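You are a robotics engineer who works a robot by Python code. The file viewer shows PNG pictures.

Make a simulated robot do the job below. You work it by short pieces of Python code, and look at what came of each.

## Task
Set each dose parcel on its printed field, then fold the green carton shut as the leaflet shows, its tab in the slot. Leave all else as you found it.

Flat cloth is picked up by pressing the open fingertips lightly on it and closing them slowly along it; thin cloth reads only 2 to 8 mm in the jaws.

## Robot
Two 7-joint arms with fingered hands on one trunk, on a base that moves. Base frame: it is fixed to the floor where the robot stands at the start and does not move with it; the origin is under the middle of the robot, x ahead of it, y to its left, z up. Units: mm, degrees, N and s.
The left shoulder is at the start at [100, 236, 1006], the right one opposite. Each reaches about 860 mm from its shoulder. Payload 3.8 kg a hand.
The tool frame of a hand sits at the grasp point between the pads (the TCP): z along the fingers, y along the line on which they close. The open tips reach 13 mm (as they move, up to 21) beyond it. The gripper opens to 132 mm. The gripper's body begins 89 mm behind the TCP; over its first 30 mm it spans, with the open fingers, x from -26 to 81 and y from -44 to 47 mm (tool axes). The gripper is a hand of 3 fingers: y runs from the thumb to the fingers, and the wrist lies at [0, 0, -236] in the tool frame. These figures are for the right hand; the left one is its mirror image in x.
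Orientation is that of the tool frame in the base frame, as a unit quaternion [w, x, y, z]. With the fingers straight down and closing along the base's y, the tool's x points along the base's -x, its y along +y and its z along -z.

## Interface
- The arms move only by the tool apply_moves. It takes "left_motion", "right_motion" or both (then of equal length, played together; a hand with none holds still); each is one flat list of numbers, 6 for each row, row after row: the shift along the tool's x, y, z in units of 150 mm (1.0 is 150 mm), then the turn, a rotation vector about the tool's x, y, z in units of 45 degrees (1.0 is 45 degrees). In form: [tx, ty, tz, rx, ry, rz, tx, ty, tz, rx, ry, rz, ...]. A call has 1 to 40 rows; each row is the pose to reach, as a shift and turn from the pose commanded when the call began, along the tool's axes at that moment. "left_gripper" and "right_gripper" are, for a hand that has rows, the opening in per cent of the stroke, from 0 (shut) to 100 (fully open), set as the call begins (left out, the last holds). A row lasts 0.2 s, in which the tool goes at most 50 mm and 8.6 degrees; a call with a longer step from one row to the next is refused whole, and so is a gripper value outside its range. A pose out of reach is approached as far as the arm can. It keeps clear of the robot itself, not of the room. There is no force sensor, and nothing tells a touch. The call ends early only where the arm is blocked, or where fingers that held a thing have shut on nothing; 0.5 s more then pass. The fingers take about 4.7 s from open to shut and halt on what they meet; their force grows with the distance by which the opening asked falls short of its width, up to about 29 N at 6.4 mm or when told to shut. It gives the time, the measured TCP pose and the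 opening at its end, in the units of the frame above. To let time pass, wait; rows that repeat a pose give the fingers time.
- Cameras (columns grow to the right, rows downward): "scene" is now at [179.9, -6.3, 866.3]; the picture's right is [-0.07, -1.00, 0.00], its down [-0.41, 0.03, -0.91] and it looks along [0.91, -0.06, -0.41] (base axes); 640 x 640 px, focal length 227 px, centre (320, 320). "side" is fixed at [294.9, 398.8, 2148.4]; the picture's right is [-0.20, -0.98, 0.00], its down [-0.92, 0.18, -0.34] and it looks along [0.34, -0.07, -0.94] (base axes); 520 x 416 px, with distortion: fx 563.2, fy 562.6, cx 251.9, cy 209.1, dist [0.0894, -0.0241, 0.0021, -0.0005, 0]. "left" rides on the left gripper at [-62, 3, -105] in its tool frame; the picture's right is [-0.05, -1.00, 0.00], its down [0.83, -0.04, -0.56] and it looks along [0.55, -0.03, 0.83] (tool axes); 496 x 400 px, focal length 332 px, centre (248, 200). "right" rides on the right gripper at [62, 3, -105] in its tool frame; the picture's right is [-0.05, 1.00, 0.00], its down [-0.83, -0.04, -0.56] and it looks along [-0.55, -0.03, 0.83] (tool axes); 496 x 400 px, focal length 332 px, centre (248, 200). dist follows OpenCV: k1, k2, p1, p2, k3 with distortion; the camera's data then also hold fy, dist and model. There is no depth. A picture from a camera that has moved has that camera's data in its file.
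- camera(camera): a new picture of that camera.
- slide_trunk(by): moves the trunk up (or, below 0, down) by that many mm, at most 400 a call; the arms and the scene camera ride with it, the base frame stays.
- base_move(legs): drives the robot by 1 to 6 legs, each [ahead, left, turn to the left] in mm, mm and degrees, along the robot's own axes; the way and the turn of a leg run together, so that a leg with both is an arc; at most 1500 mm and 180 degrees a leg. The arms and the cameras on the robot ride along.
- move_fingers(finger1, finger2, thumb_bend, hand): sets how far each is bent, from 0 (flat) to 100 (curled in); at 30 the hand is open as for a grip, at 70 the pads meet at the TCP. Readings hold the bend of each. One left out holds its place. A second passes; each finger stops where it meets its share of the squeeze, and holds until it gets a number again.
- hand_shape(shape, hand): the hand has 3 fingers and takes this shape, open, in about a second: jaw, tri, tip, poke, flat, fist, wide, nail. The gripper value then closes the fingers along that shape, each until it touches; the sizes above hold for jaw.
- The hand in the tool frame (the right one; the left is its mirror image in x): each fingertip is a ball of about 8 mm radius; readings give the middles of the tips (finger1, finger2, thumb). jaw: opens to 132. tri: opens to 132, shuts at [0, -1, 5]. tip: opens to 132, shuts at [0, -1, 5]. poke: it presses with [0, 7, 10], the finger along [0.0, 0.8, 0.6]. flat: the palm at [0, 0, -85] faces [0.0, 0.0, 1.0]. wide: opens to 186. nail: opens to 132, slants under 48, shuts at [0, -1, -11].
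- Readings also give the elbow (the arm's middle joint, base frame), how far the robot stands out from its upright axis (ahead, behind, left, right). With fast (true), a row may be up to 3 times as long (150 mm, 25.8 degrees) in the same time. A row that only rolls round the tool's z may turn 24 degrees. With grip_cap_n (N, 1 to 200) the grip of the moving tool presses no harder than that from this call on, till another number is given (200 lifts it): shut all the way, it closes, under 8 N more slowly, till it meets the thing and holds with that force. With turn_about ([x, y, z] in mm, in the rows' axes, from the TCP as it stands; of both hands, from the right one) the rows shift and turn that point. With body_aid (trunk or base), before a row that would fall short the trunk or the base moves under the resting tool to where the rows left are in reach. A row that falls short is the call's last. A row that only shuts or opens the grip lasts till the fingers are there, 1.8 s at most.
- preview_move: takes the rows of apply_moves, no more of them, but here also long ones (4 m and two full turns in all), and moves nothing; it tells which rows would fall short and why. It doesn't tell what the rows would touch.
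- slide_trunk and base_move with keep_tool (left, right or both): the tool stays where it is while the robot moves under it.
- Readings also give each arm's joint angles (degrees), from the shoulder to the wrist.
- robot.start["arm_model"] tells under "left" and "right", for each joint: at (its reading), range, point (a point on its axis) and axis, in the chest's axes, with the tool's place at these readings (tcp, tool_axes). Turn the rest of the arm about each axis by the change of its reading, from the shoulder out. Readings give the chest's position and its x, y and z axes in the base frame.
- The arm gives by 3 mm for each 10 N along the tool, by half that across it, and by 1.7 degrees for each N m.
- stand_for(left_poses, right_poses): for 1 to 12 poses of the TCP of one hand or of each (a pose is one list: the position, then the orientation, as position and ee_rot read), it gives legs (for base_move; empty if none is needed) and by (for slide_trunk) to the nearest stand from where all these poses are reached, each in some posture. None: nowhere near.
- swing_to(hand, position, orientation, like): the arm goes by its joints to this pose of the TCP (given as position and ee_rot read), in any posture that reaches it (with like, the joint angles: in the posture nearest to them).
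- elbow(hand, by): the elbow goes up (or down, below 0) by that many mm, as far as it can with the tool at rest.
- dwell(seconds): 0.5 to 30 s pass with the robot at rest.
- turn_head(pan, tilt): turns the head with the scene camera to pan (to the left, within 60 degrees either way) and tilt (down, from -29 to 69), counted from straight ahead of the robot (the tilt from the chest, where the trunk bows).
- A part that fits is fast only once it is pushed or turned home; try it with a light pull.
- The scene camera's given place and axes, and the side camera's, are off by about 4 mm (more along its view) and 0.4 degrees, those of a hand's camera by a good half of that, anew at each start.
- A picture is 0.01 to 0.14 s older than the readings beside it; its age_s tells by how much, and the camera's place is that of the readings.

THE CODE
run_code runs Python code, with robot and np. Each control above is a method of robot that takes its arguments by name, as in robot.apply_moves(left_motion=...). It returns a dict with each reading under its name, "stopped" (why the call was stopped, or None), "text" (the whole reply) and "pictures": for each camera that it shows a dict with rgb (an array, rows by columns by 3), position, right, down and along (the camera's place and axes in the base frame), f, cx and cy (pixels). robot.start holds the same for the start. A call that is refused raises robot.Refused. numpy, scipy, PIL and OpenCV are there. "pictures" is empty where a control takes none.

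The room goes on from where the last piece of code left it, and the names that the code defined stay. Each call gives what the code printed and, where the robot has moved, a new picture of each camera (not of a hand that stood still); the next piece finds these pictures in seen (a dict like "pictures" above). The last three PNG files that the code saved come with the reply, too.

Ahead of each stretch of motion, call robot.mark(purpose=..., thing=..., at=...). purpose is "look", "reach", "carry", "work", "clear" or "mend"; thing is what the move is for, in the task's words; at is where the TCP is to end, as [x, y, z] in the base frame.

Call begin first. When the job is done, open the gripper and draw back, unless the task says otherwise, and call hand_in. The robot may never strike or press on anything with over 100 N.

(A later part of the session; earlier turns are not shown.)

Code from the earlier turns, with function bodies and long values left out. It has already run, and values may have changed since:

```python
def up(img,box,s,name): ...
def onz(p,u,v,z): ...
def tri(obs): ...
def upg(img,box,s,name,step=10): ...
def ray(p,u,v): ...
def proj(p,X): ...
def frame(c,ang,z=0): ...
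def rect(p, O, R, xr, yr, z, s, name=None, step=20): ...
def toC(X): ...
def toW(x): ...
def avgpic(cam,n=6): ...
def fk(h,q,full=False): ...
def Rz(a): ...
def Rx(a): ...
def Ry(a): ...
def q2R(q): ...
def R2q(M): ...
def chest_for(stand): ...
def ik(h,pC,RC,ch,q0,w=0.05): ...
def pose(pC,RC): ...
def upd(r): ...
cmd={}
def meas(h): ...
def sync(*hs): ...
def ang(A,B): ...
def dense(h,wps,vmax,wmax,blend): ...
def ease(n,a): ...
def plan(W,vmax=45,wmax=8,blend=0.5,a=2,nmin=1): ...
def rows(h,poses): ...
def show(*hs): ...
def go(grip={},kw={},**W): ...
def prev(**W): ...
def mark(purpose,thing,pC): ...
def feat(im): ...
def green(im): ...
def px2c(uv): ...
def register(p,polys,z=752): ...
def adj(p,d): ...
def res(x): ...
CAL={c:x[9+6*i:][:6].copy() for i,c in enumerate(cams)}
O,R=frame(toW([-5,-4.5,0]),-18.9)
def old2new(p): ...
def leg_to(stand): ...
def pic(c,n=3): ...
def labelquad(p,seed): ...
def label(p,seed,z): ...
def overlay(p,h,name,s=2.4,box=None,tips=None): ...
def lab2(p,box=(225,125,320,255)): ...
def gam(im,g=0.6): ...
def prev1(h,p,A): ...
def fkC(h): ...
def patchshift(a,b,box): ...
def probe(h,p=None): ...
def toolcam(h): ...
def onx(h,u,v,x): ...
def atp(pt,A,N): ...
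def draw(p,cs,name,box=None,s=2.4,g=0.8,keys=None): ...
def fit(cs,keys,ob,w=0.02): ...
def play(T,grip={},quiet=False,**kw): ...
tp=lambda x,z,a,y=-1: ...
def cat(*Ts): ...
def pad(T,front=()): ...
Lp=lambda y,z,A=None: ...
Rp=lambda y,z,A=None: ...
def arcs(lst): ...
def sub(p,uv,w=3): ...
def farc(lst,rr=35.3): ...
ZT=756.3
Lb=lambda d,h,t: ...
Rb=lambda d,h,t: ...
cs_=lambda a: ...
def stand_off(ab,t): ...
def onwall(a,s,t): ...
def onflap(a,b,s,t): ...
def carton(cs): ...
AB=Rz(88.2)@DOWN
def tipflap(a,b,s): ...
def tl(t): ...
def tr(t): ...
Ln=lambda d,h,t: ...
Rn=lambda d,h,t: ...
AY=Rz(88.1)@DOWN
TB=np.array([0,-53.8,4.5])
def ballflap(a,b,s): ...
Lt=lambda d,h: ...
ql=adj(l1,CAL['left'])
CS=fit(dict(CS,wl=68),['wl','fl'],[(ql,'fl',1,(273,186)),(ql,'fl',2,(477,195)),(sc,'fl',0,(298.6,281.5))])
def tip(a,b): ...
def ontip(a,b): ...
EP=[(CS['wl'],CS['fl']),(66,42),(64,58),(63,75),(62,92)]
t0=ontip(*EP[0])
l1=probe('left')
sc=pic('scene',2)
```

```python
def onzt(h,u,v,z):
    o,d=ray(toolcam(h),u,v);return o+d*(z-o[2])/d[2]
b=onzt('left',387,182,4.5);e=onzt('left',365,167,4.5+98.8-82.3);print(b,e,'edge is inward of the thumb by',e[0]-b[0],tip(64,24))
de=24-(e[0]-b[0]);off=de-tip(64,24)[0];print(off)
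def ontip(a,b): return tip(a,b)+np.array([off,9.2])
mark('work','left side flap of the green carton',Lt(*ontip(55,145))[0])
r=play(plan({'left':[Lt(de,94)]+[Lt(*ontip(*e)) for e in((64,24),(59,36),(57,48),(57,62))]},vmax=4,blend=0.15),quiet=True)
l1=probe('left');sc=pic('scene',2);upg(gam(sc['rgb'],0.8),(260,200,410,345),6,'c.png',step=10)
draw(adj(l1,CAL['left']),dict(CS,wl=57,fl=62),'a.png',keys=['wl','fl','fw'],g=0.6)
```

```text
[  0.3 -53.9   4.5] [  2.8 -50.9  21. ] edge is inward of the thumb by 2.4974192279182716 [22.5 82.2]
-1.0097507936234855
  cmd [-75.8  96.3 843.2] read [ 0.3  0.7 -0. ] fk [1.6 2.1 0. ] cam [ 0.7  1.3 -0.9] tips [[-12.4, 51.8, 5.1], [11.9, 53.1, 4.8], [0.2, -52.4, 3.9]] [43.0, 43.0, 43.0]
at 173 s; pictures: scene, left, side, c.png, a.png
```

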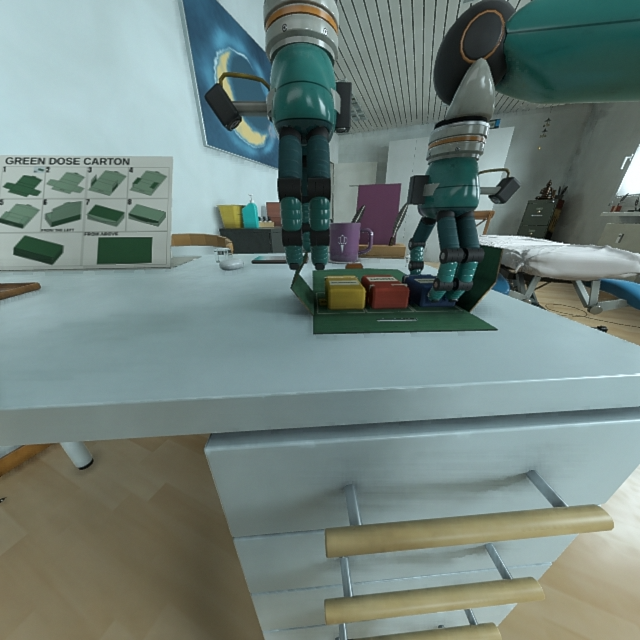

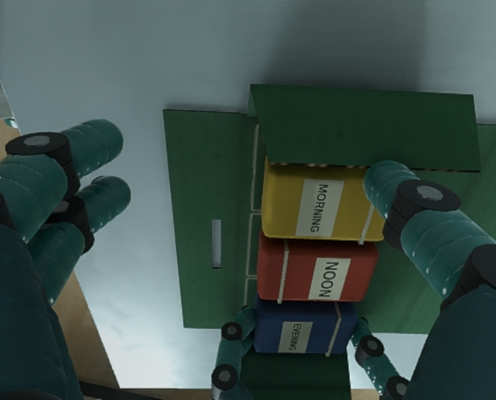

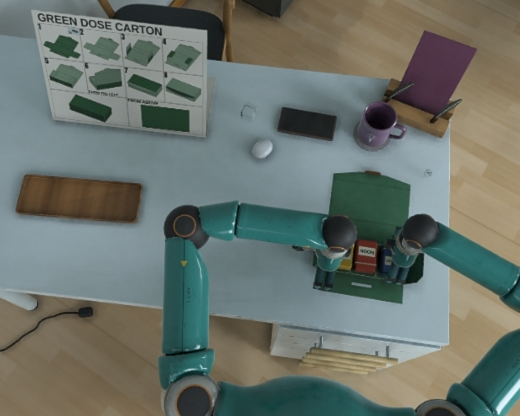

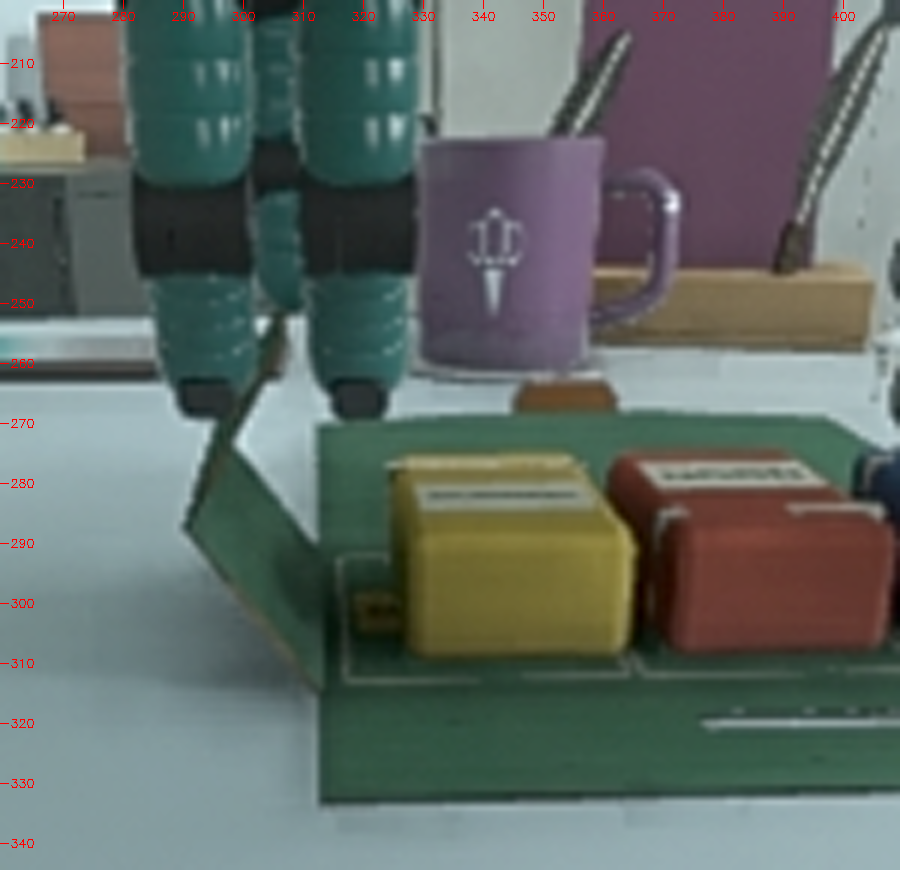

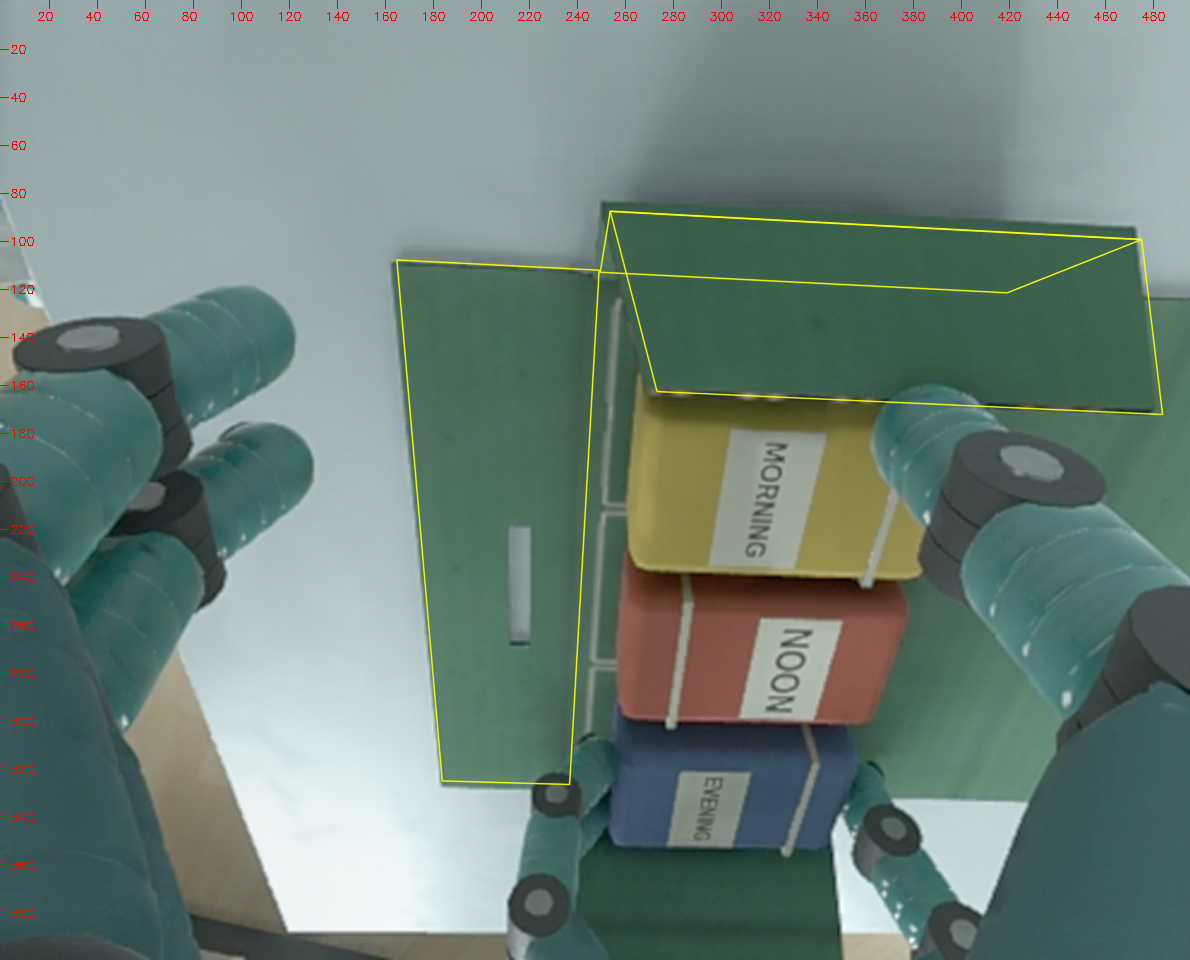

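```python
EP=[(58,76),(59,90),(59,105),(58,120),(55,134),(52,147)]
r=play(plan({'left':[Lt(*ontip(*e)) for e in EP]},vmax=8,blend=0.15),quiet=True)
l1=probe('left');sc=pic('scene',2)
draw(adj(l1,CAL['left']),dict(CS,wl=52,fl=147),'a.png',keys=['wl','fl','fw'],g=0.6,s=2)
mark('mend','MORNING dose parcel',[-25,47,790])
r=play(plan({'left':[Lt(*ontip(58,125)),Lt(*ontip(62,95)),Lt(-22,88),((-50,46,850),AY)]},vmax=16,blend=0.3),quiet=True)
l2=probe('left');sc2=pic('scene',2);upg(gam(sc['rgb'],0.8),(260,230,410,345),6,'b.png',step=10);upg(gam(sc2['rgb'],0.8),(260,230,410,345),6,'c.png',step=10)
```

```text
cmd [-75.8  80.5 793.8] read [-0.4 -0.8  8.3] fk [ 1.6 -0.6  7.3] cam [-1.7  0.6  6. ] tips [[-12.4, 51.8, 5.1], [11.9, 53.1, 4.8], [0.9, -55.4, 3.9]] [43.0, 43.0, 43.0]
  cmd [-50.  46. 850.] read [-0.7  2.3  0.3] fk [ 0.4  3.1 -0.4] cam [-0.   2.4 -0.9] tips [[-12.4, 51.8, 5.1], [11.9, 53.1, 4.8], [-0.1, -53.9, 4.3]] [43.0, 43.0, 43.0]
at 177 s; pictures: scene, left, side, a.png, b.png, c.png
```

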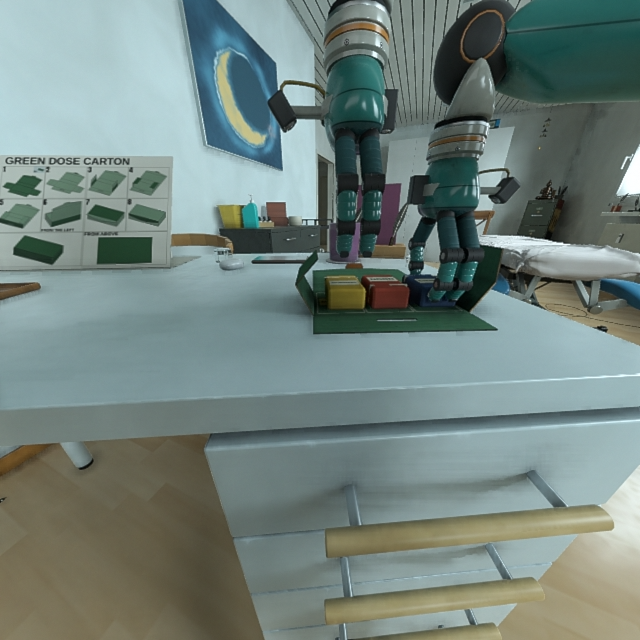

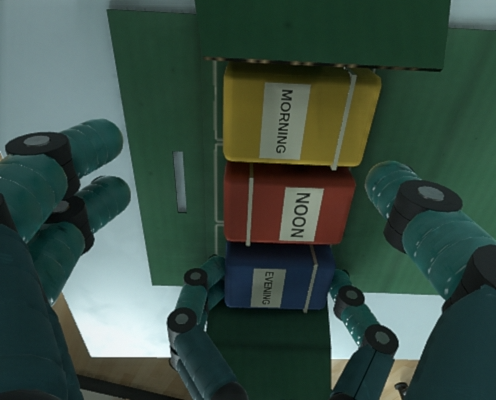

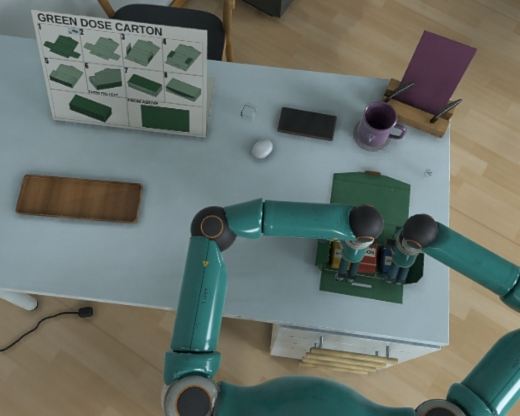

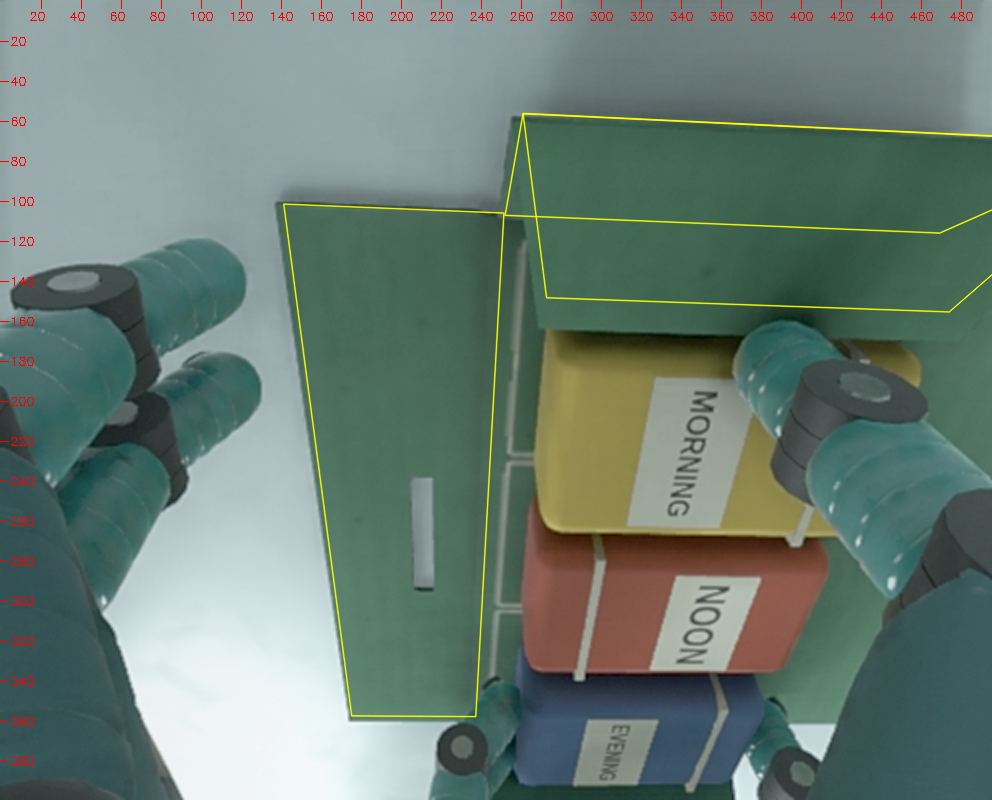

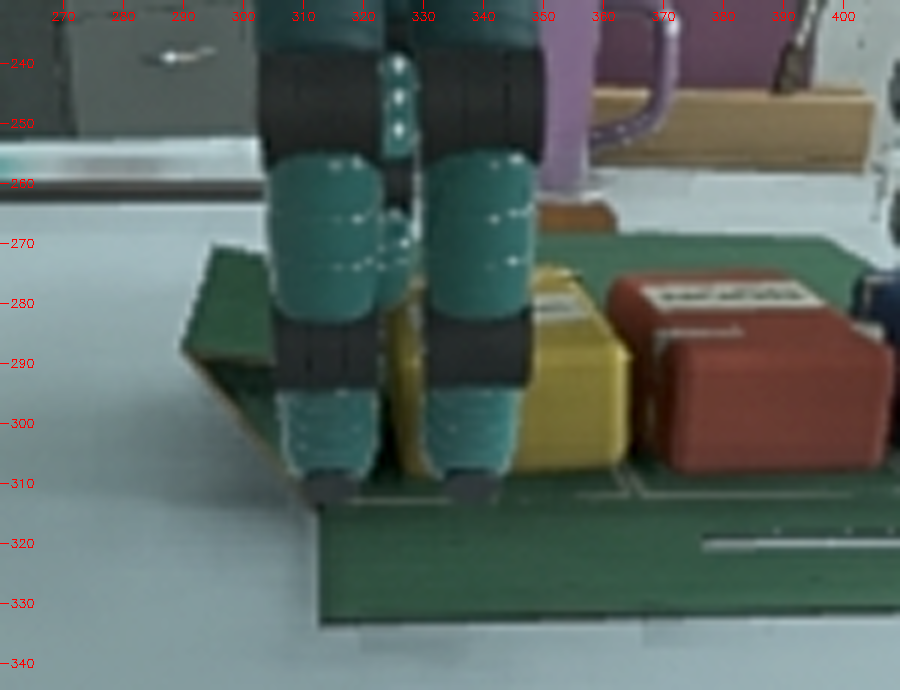

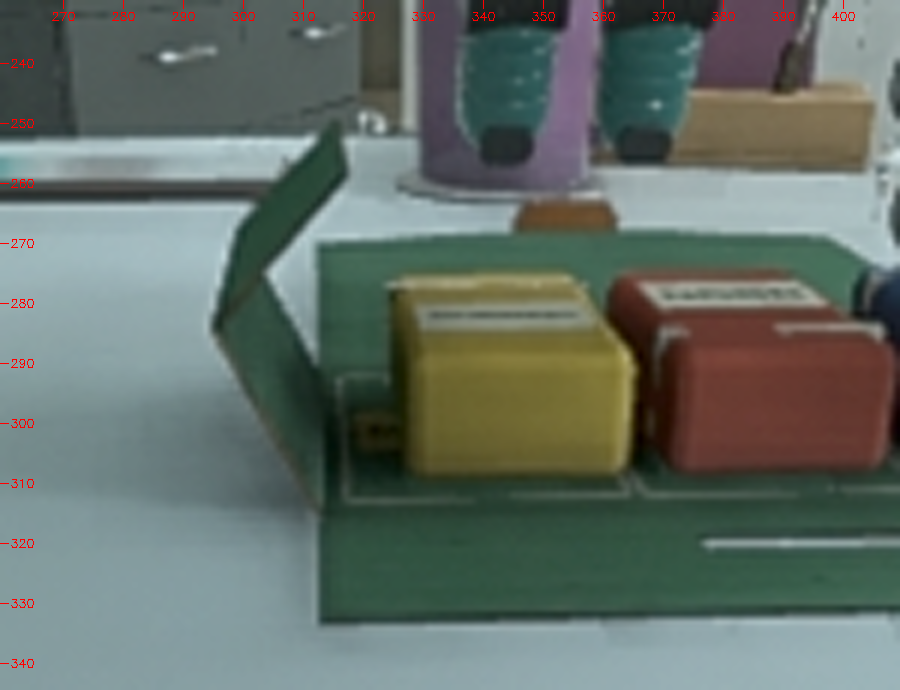

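```python
ql=adj(l2,CAL['left'])
CS=fit(dict(CS,wl=62,fl=68),['wl','fl'],[(sc2,'fl',1,(317.3,258)),(sc2,'fl',2,(314.7,249.5)),(sc2,'fl',0,(296,283.5)),(ql,'fl',2,(442,71))]);print(tip(CS['wl'],CS['fl']))
r=go(left=[((-25,45,835),AY),((-24.5,45,810),AY)],vmax=20)
l1=probe('left');ql=adj(l1,CAL['left'])
rect(ql,O,R,(-110,60),(-60,110),792,5,'b.png',step=10);rect(ql,O,R,(-140,60),(-120,110),758.5,4.5,'c.png',step=10)
```

```text
{'x': -25.5, 'y': -9.7, 'yaw': -1.9, 'flap': 0, 'tab': 94.8, 'wr': 60.9, 'fr': 28.6, 'wl': 63.4, 'fl': 71.3, 'roll': 0} rms 1.04
[-6.4 71.2]
left pos [-25.3  46.9 811. ] err [-0.8  1.9  1. ] ang 0.2 gap 88.3 q [126.7, 31.8, -78.7, 86.5, -83.0, 88.3, 79.9]
  cmd [-24.5  45.  810. ] read [-0.8  1.9  1. ] fk [0.8 0.9 0.7] cam [ 0.5  3.2 -1.6] tips [[-12.4, 51.8, 5.1], [11.9, 53.1, 4.8], [-0.1, -53.9, 4.3]] [43.0, 43.0, 43.0]
at 179 s; pictures: scene, left, side, b.png, c.png
```

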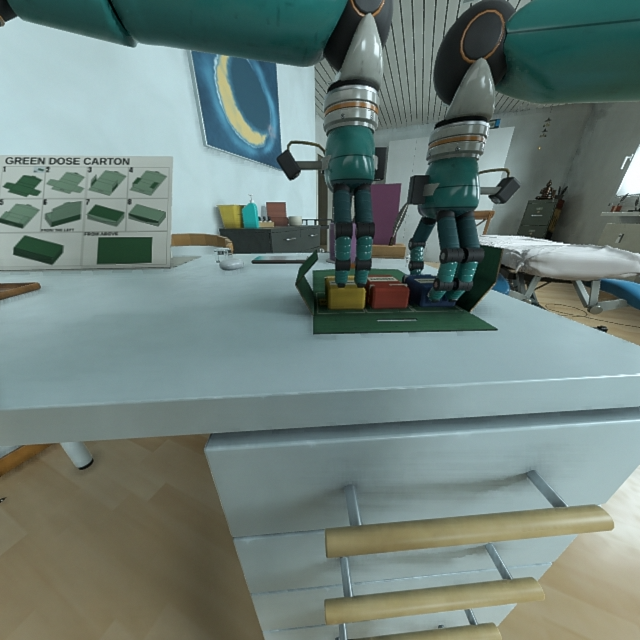

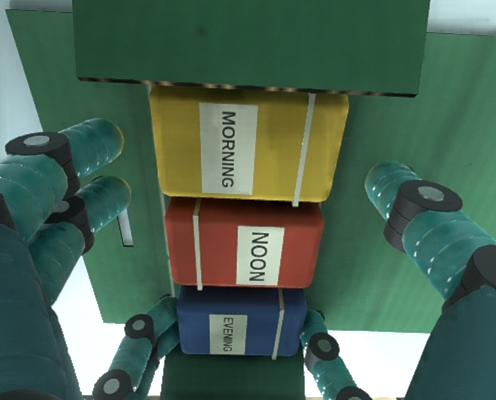

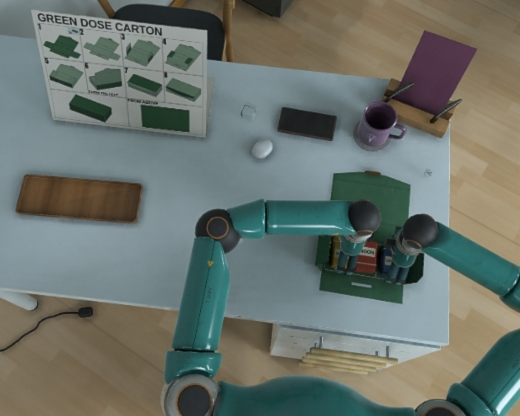

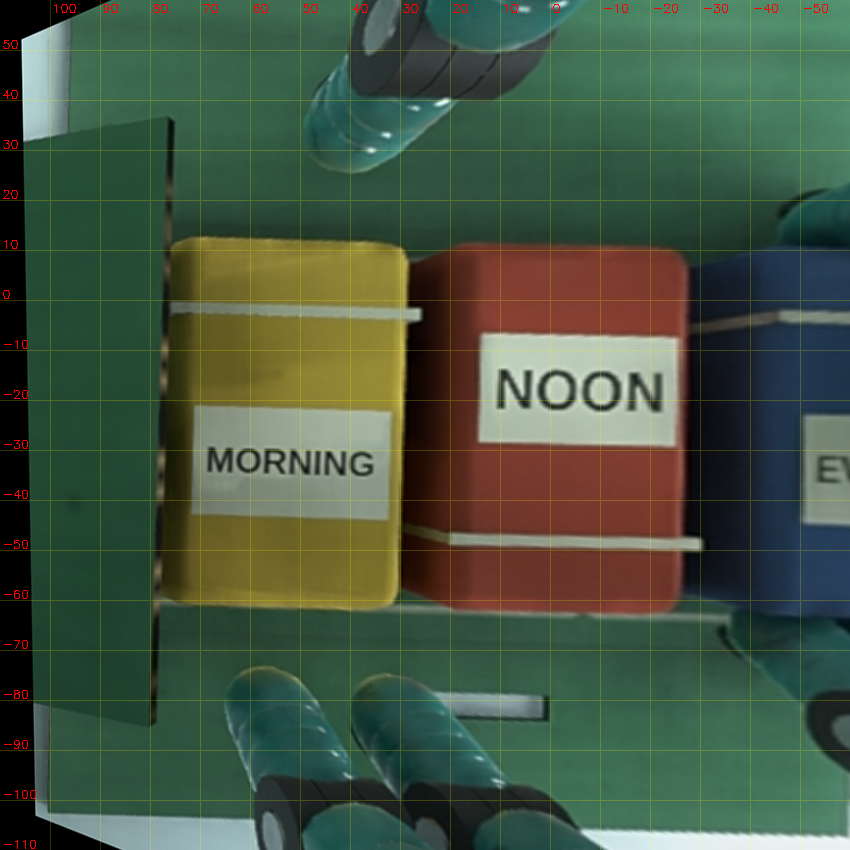

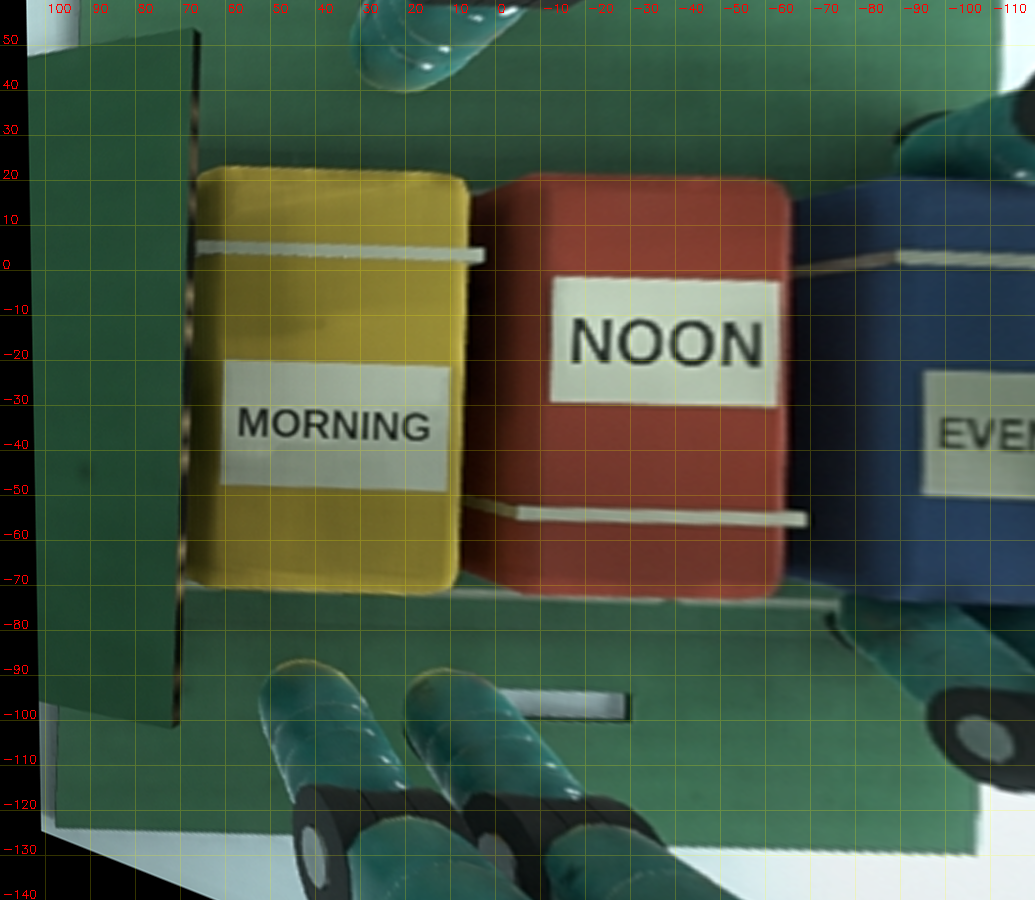

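```python
r=go(left=[((-25,47,784),AY)],vmax=12)
r=play({'left':[cmd['left']]},grip={'left':45},grip_cap_n=10)
r=play(plan({'left':[((-25,47,787),AY),((-24.7,54,787),AY),((-24.7,54,781.5),AY)]},vmax=4,blend=0.3))
l1=probe('left')
mark('clear','EVENING dose parcel',[-28,-76,850])
r=play(plan({'right':[((-28.3,-76.5,785),AB)]}),quiet=True)
r=play({'right':[cmd['right']]},grip={'right':68})
Rt=lambda d,h:atp((-30,-10-101.5-1.3-d,ZT+0.3+h),AB,TB)
mark('reach','right side flap of the green carton',Rt(23,99)[0])
r=go(right=[((-28.3,-76.5,850),AB),Rt(0,104),Rt(23,99)],vmax=25,blend=0.3)
p1=probe('right');sc=pic('scene',2);q=adj(p1,CAL['right'])
draw(q,CS,'a.png',keys=['wr','fr','fw'],g=0.6,box=(0,90,280,260),s=4.5)
draw(sc,CS,'b.png',box=(270,220,530,345),s=5,keys=['wr','fr','fw'])
```

```text
left pos [-25.6  48.3 784.4] err [-0.6  1.3  0.4] ang 0.2 gap 88.3 q [124.4, 31.6, -80.1, 87.3, -85.2, 86.2, 80.3]
left pos [-25.6  48.1 784.4] err [-0.6  1.1  0.4] ang 0.3 gap 72.1 q [124.3, 31.6, -80.0, 87.4, -85.3, 86.1, 80.4]
left pos [-24.3  54.4 783.3] err [0.4 0.4 1.8] ang 0.3 gap 69.4 q [124.0, 32.8, -80.0, 88.4, -85.5, 86.0, 80.2]
  cmd [-24.7  54.  781.5] read [0.4 0.4 1.8] fk [2.3 0.9 2.2] cam [-0.3  2.3  0.6] tips [[-11.6, 41.7, 0.4], [12.4, 43.3, 4.3], [-0.2, -48.5, 3.8]] [50.0, 49.0, 48.0]
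right pos [-28.5 -76.3 783.9] err [-0.2  0.2 -1.1] ang 0.1 gap 88.2 q [99.5, 68.9, -57.7, 113.1, 89.6, -95.5, -110.9]
right pos [ -82.3 -134.5  860.1] err [ 1.5 -0.4  0. ] ang 0.1 gap 88.3 q [100.5, 84.6, -49.4, 123.6, 102.4, -99.0, -112.3]
  cmd [ -83.8 -134.1  860.1] read [ 1.5 -0.4  0. ] fk [ 3.1  0.7 -3.3] cam [ 2.9  0.5 -2. ] tips [[11.7, 53.0, 5.0], [-12.8, 53.2, 5.3], [-0.2, -53.4, 3.9]] [43.0, 43.0, 43.0]
at 187 s; pictures: scene, right, left, side, a.png, b.png
```

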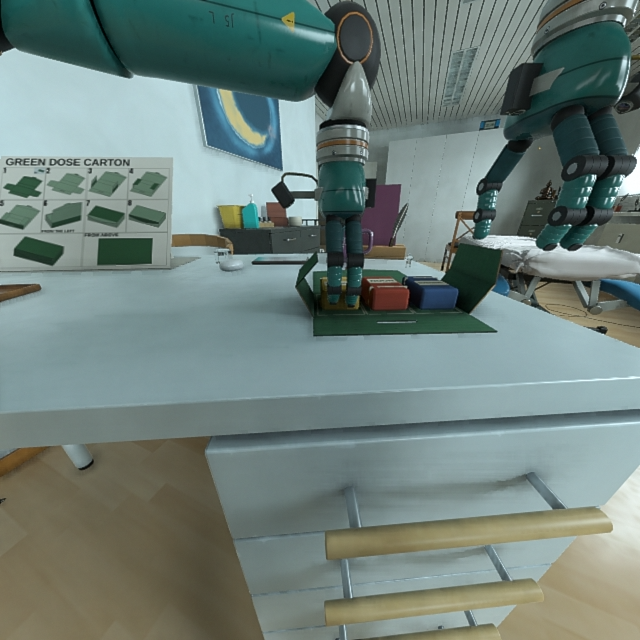

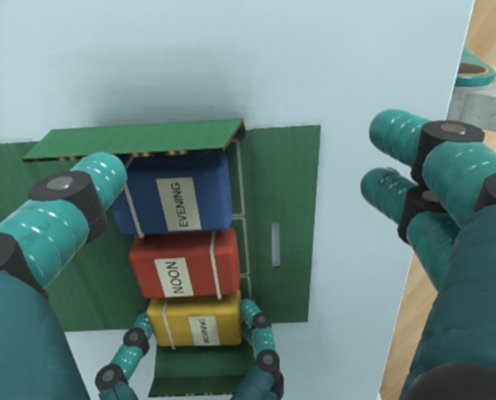

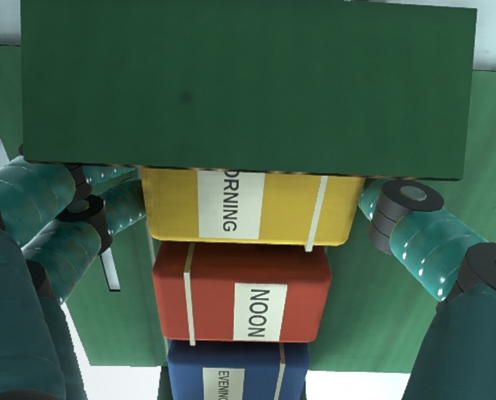

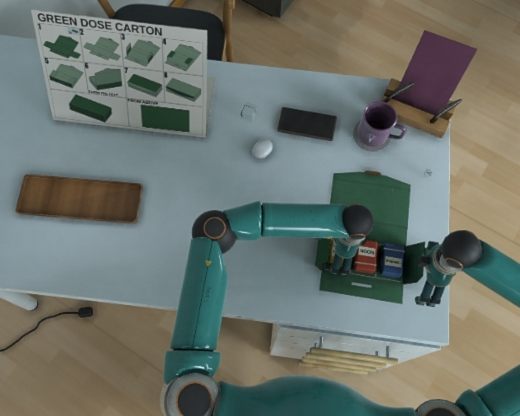

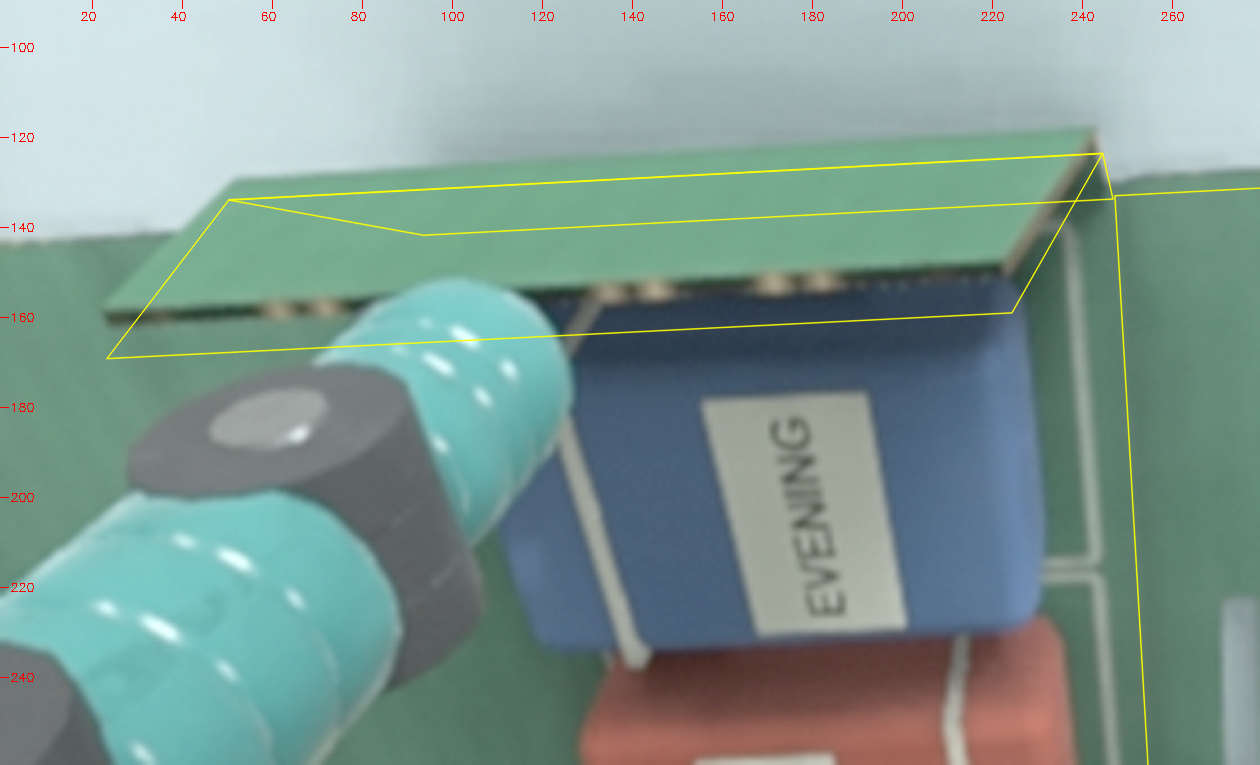

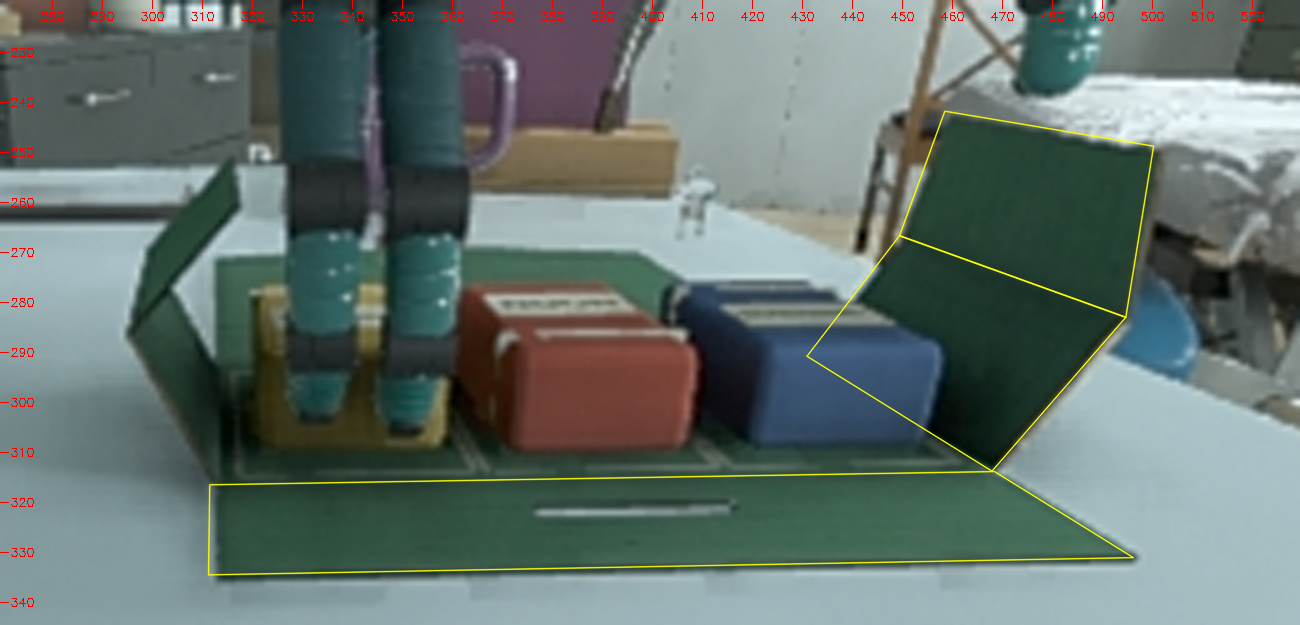

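```python
b=onzt('right',103,174,4.5);e=onzt('right',125,155.3,4.5+97.5-81.1);print(b,e,'edge inward by',b[0]-e[0],tip(61,28))
de=23-(b[0]-e[0]);off=de-tip(61,28)[0];print(off)
def ontip(a,b): return tip(a,b)+np.array([off,10.2])
EP=[(61,28),(57,38),(56,50),(56,62),(57,76),(58,90),(58,105),(55,120),(50,131),(44,140)]
mark('work','right side flap of the green carton',Rt(*ontip(44,140))[0])
r=play(plan({'right':[Rt(de,94)]+[Rt(*ontip(*e)) for e in EP[:4]]},vmax=4,blend=0.15),quiet=True)
p1=probe('right');sc=pic('scene',2)
draw(adj(p1,CAL['right']),dict(CS,wr=56,fr=62),'a.png',keys=['wr','fr','fw'],g=0.6,s=2)
```

```text
[  2.6 -53.3   4.5] [  1.9 -50.2  20.9] edge inward by 0.6448772312626403 [24.  81.2]
-1.627780398357313
  cmd [ -83.8 -117.6  846.1] read [ 2.3 -0.7  2. ] fk [ 3.5  0.  -1.2] cam [ 3.2 -0.2  0.7] tips [[11.7, 53.0, 5.0], [-12.8, 53.2, 5.3], [0.4, -54.6, 4.8]] [43.0, 43.0, 43.0]
at 190 s; pictures: scene, right, side, a.png
```

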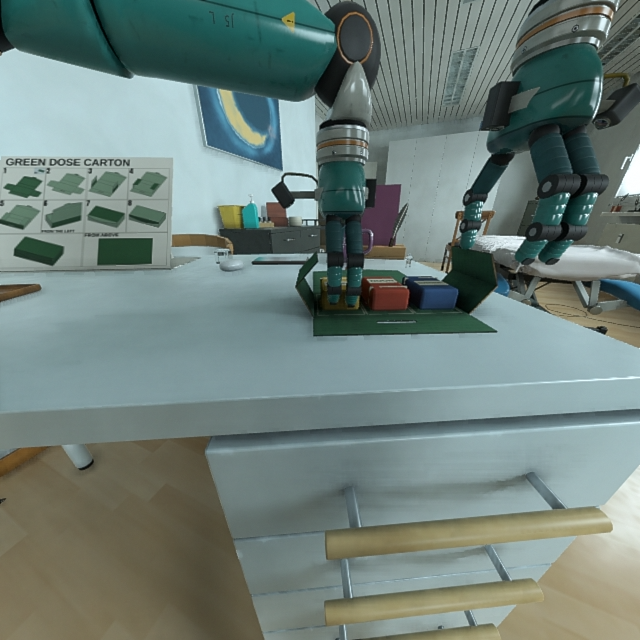

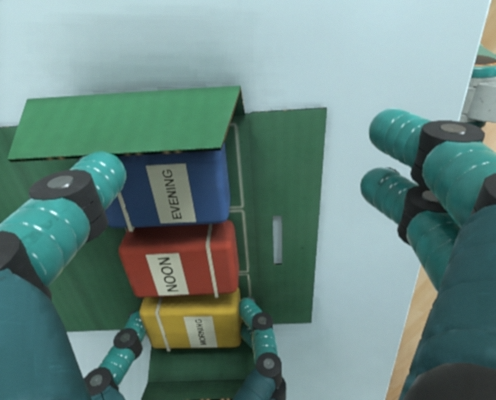

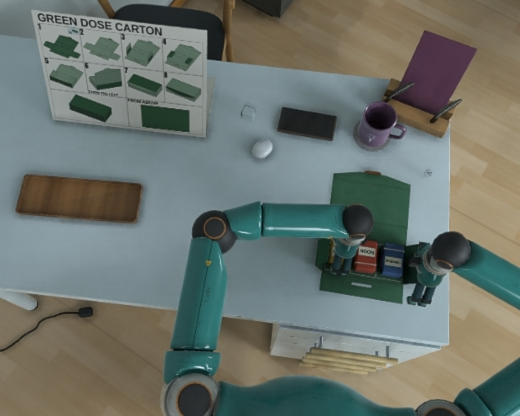

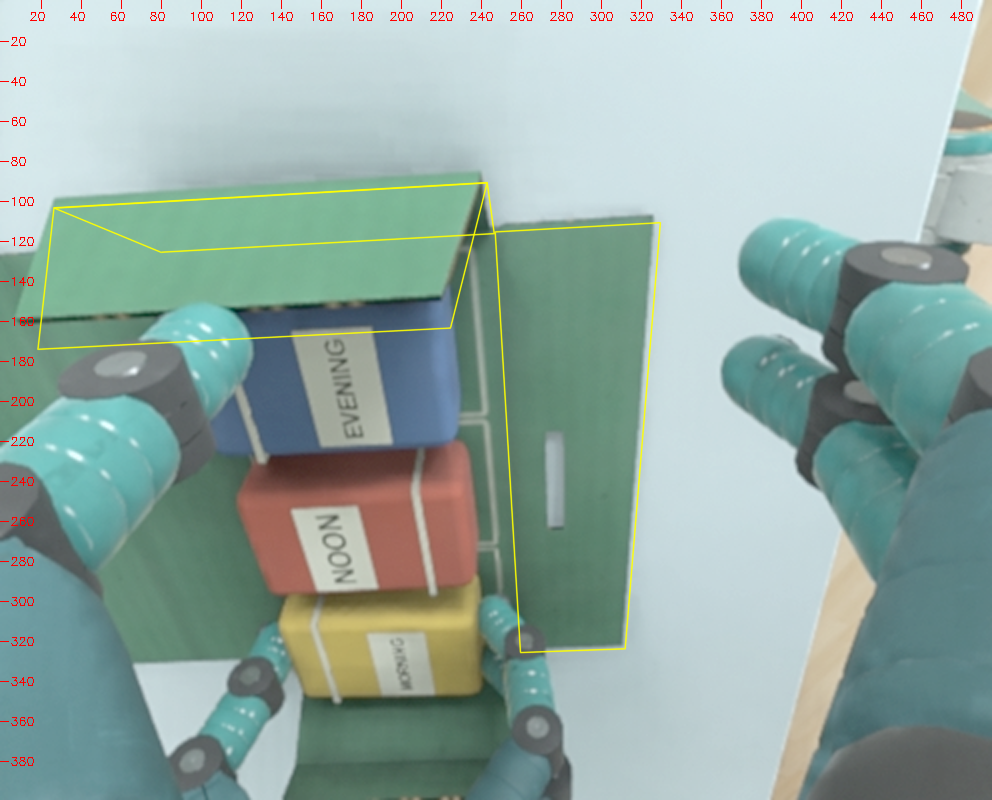

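```python
import inspect
mark('work','right side flap of the green carton',Rt(*ontip(*EP[6]))[0])
play(plan({'right':[Rt(*ontip(*e)) for e in EP[4:7]]},vmax=8,blend=0.15))
p=pic('scene');c=dict(CS);c.update(wr=58,fr=105)
draw(p,c,'a.png',(330,200,560,380),4.0,keys=['wr','fr','topB','frontB'])
```

```text
right pos [-83.2 -96.6 824.7] err [ 0.6 -0.   0.7] ang 0.1 gap 89.3 q [99.2, 77.4, -52.3, 125.2, 96.8, -97.4, -105.7]
at 191 s; pictures: scene, right, side, a.png
```

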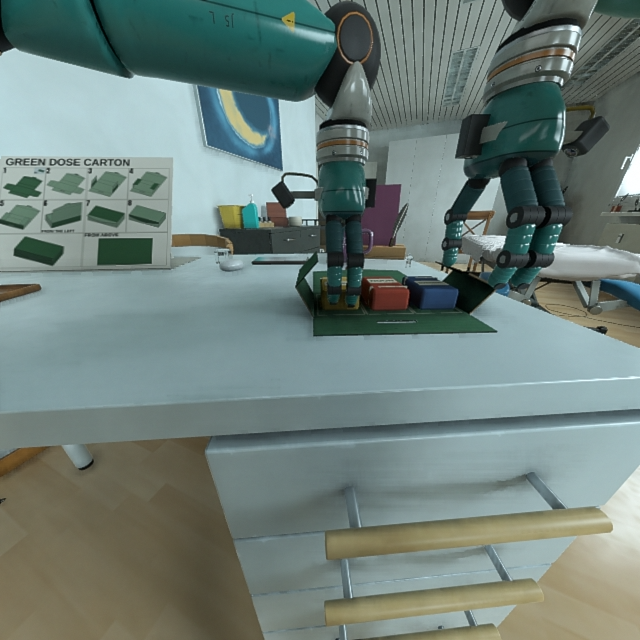

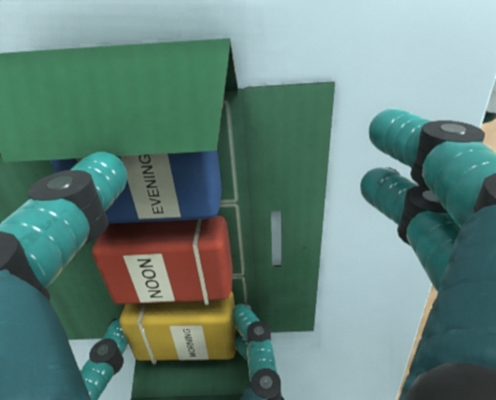

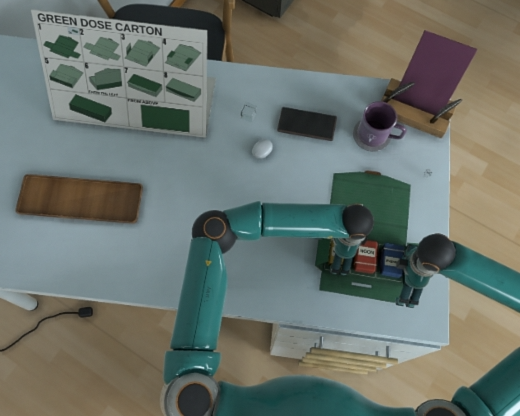

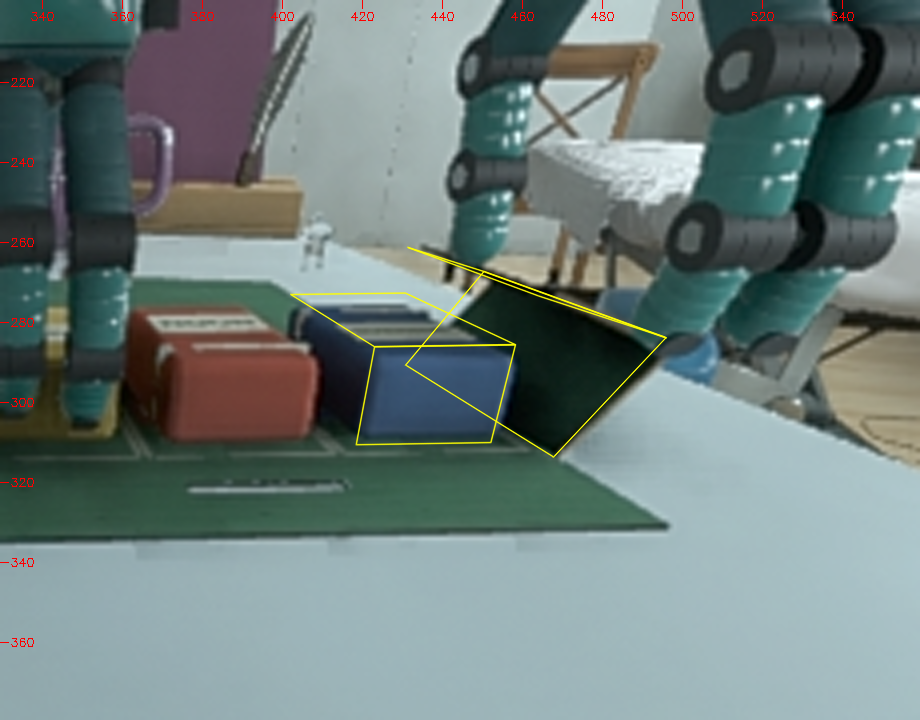

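```python
print([np.round(ontip(*e),1) for e in EP[6:]])
mark('work','right side flap of the green carton',Rt(*ontip(*EP[-1]))[0])
play(plan({'right':[Rt(*ontip(*e)) for e in EP[7:]]},vmax=6,blend=0.15))
p=pic('scene');c=dict(CS);c.update(wr=44,fr=140)
draw(p,c,'a.png',(330,200,560,380),4.0,keys=['wr','fr','topB','frontB'])
```

```text
[array([-14.5,  62.9]), array([-14.2,  53.5]), array([-11.2,  46.9]), array([-7.6, 41.5])]
right pos [ -83.7 -102.1  802.7] err [0.1 1.3 0.1] ang 0.1 gap 88.8 q [97.7, 78.4, -54.8, 125.7, 94.5, -94.3, -106.8]
at 193 s; pictures: scene, right, side, a.png
```

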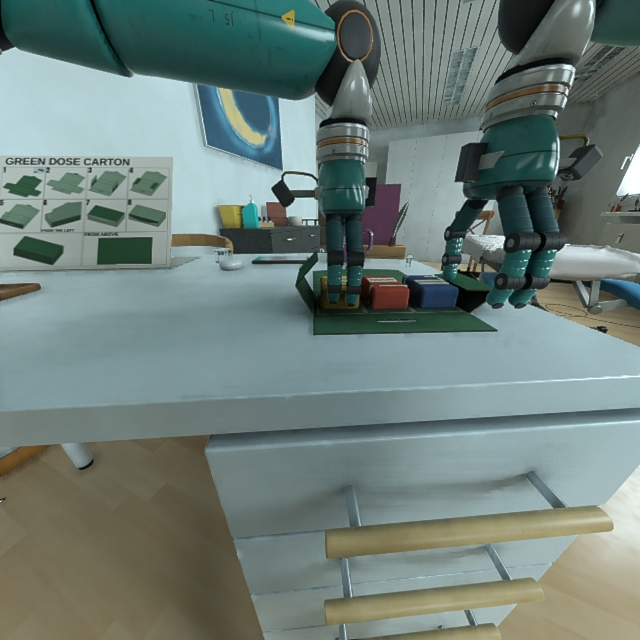

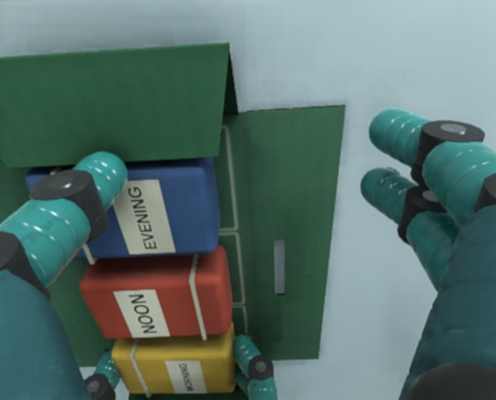

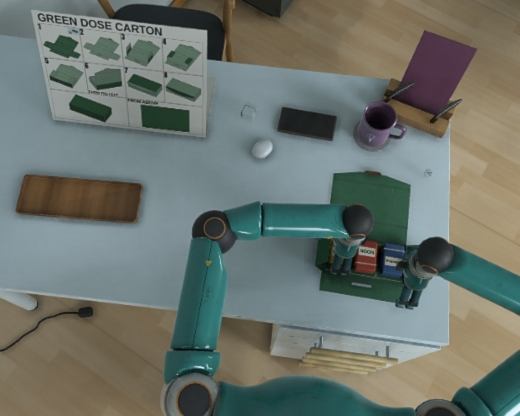

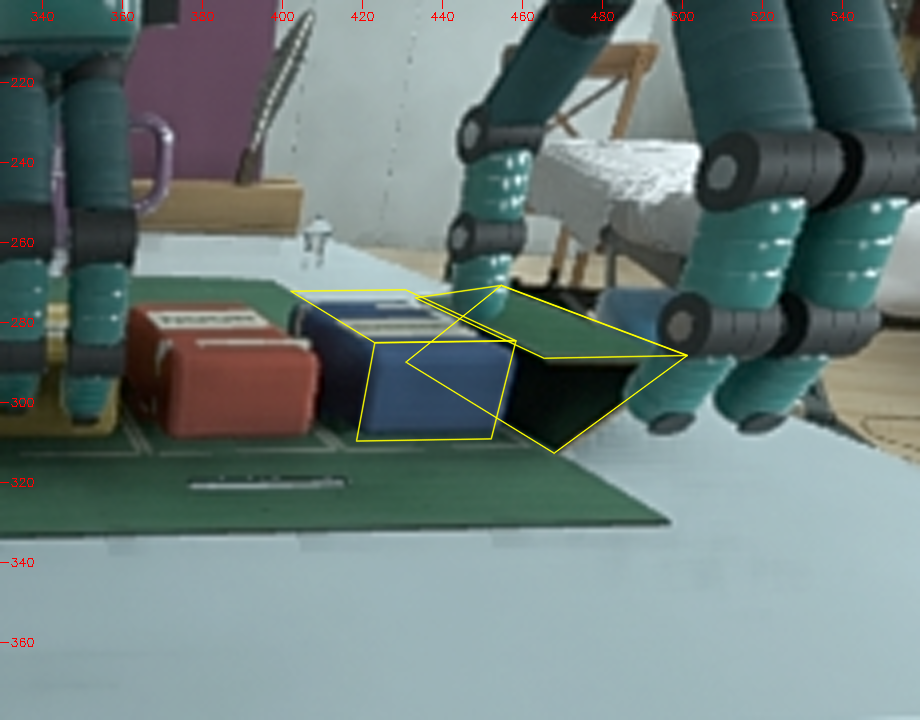

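```python
mark('clear','right side flap of the green carton',Rt(-22,90)[0])
play(plan({'right':[Rt(*ontip(55,120)),Rt(*ontip(60,95)),Rt(-22,90)]},vmax=14,blend=0.3))
p=pic('scene');c=dict(CS);c.update(wr=60,fr=70)
draw(p,c,'a.png',(270,200,540,380),3.6,keys=['wr','fr','topB','frontB','wl','fl','fw'])
```

```text
right pos [-83.4 -87.6 851.2] err [0.4 1.5 0.1] ang 0.2 gap 89.1 q [103.8, 76.3, -52.0, 123.8, 100.4, -100.1, -104.2]
at 195 s; pictures: scene, right, side, a.png
```

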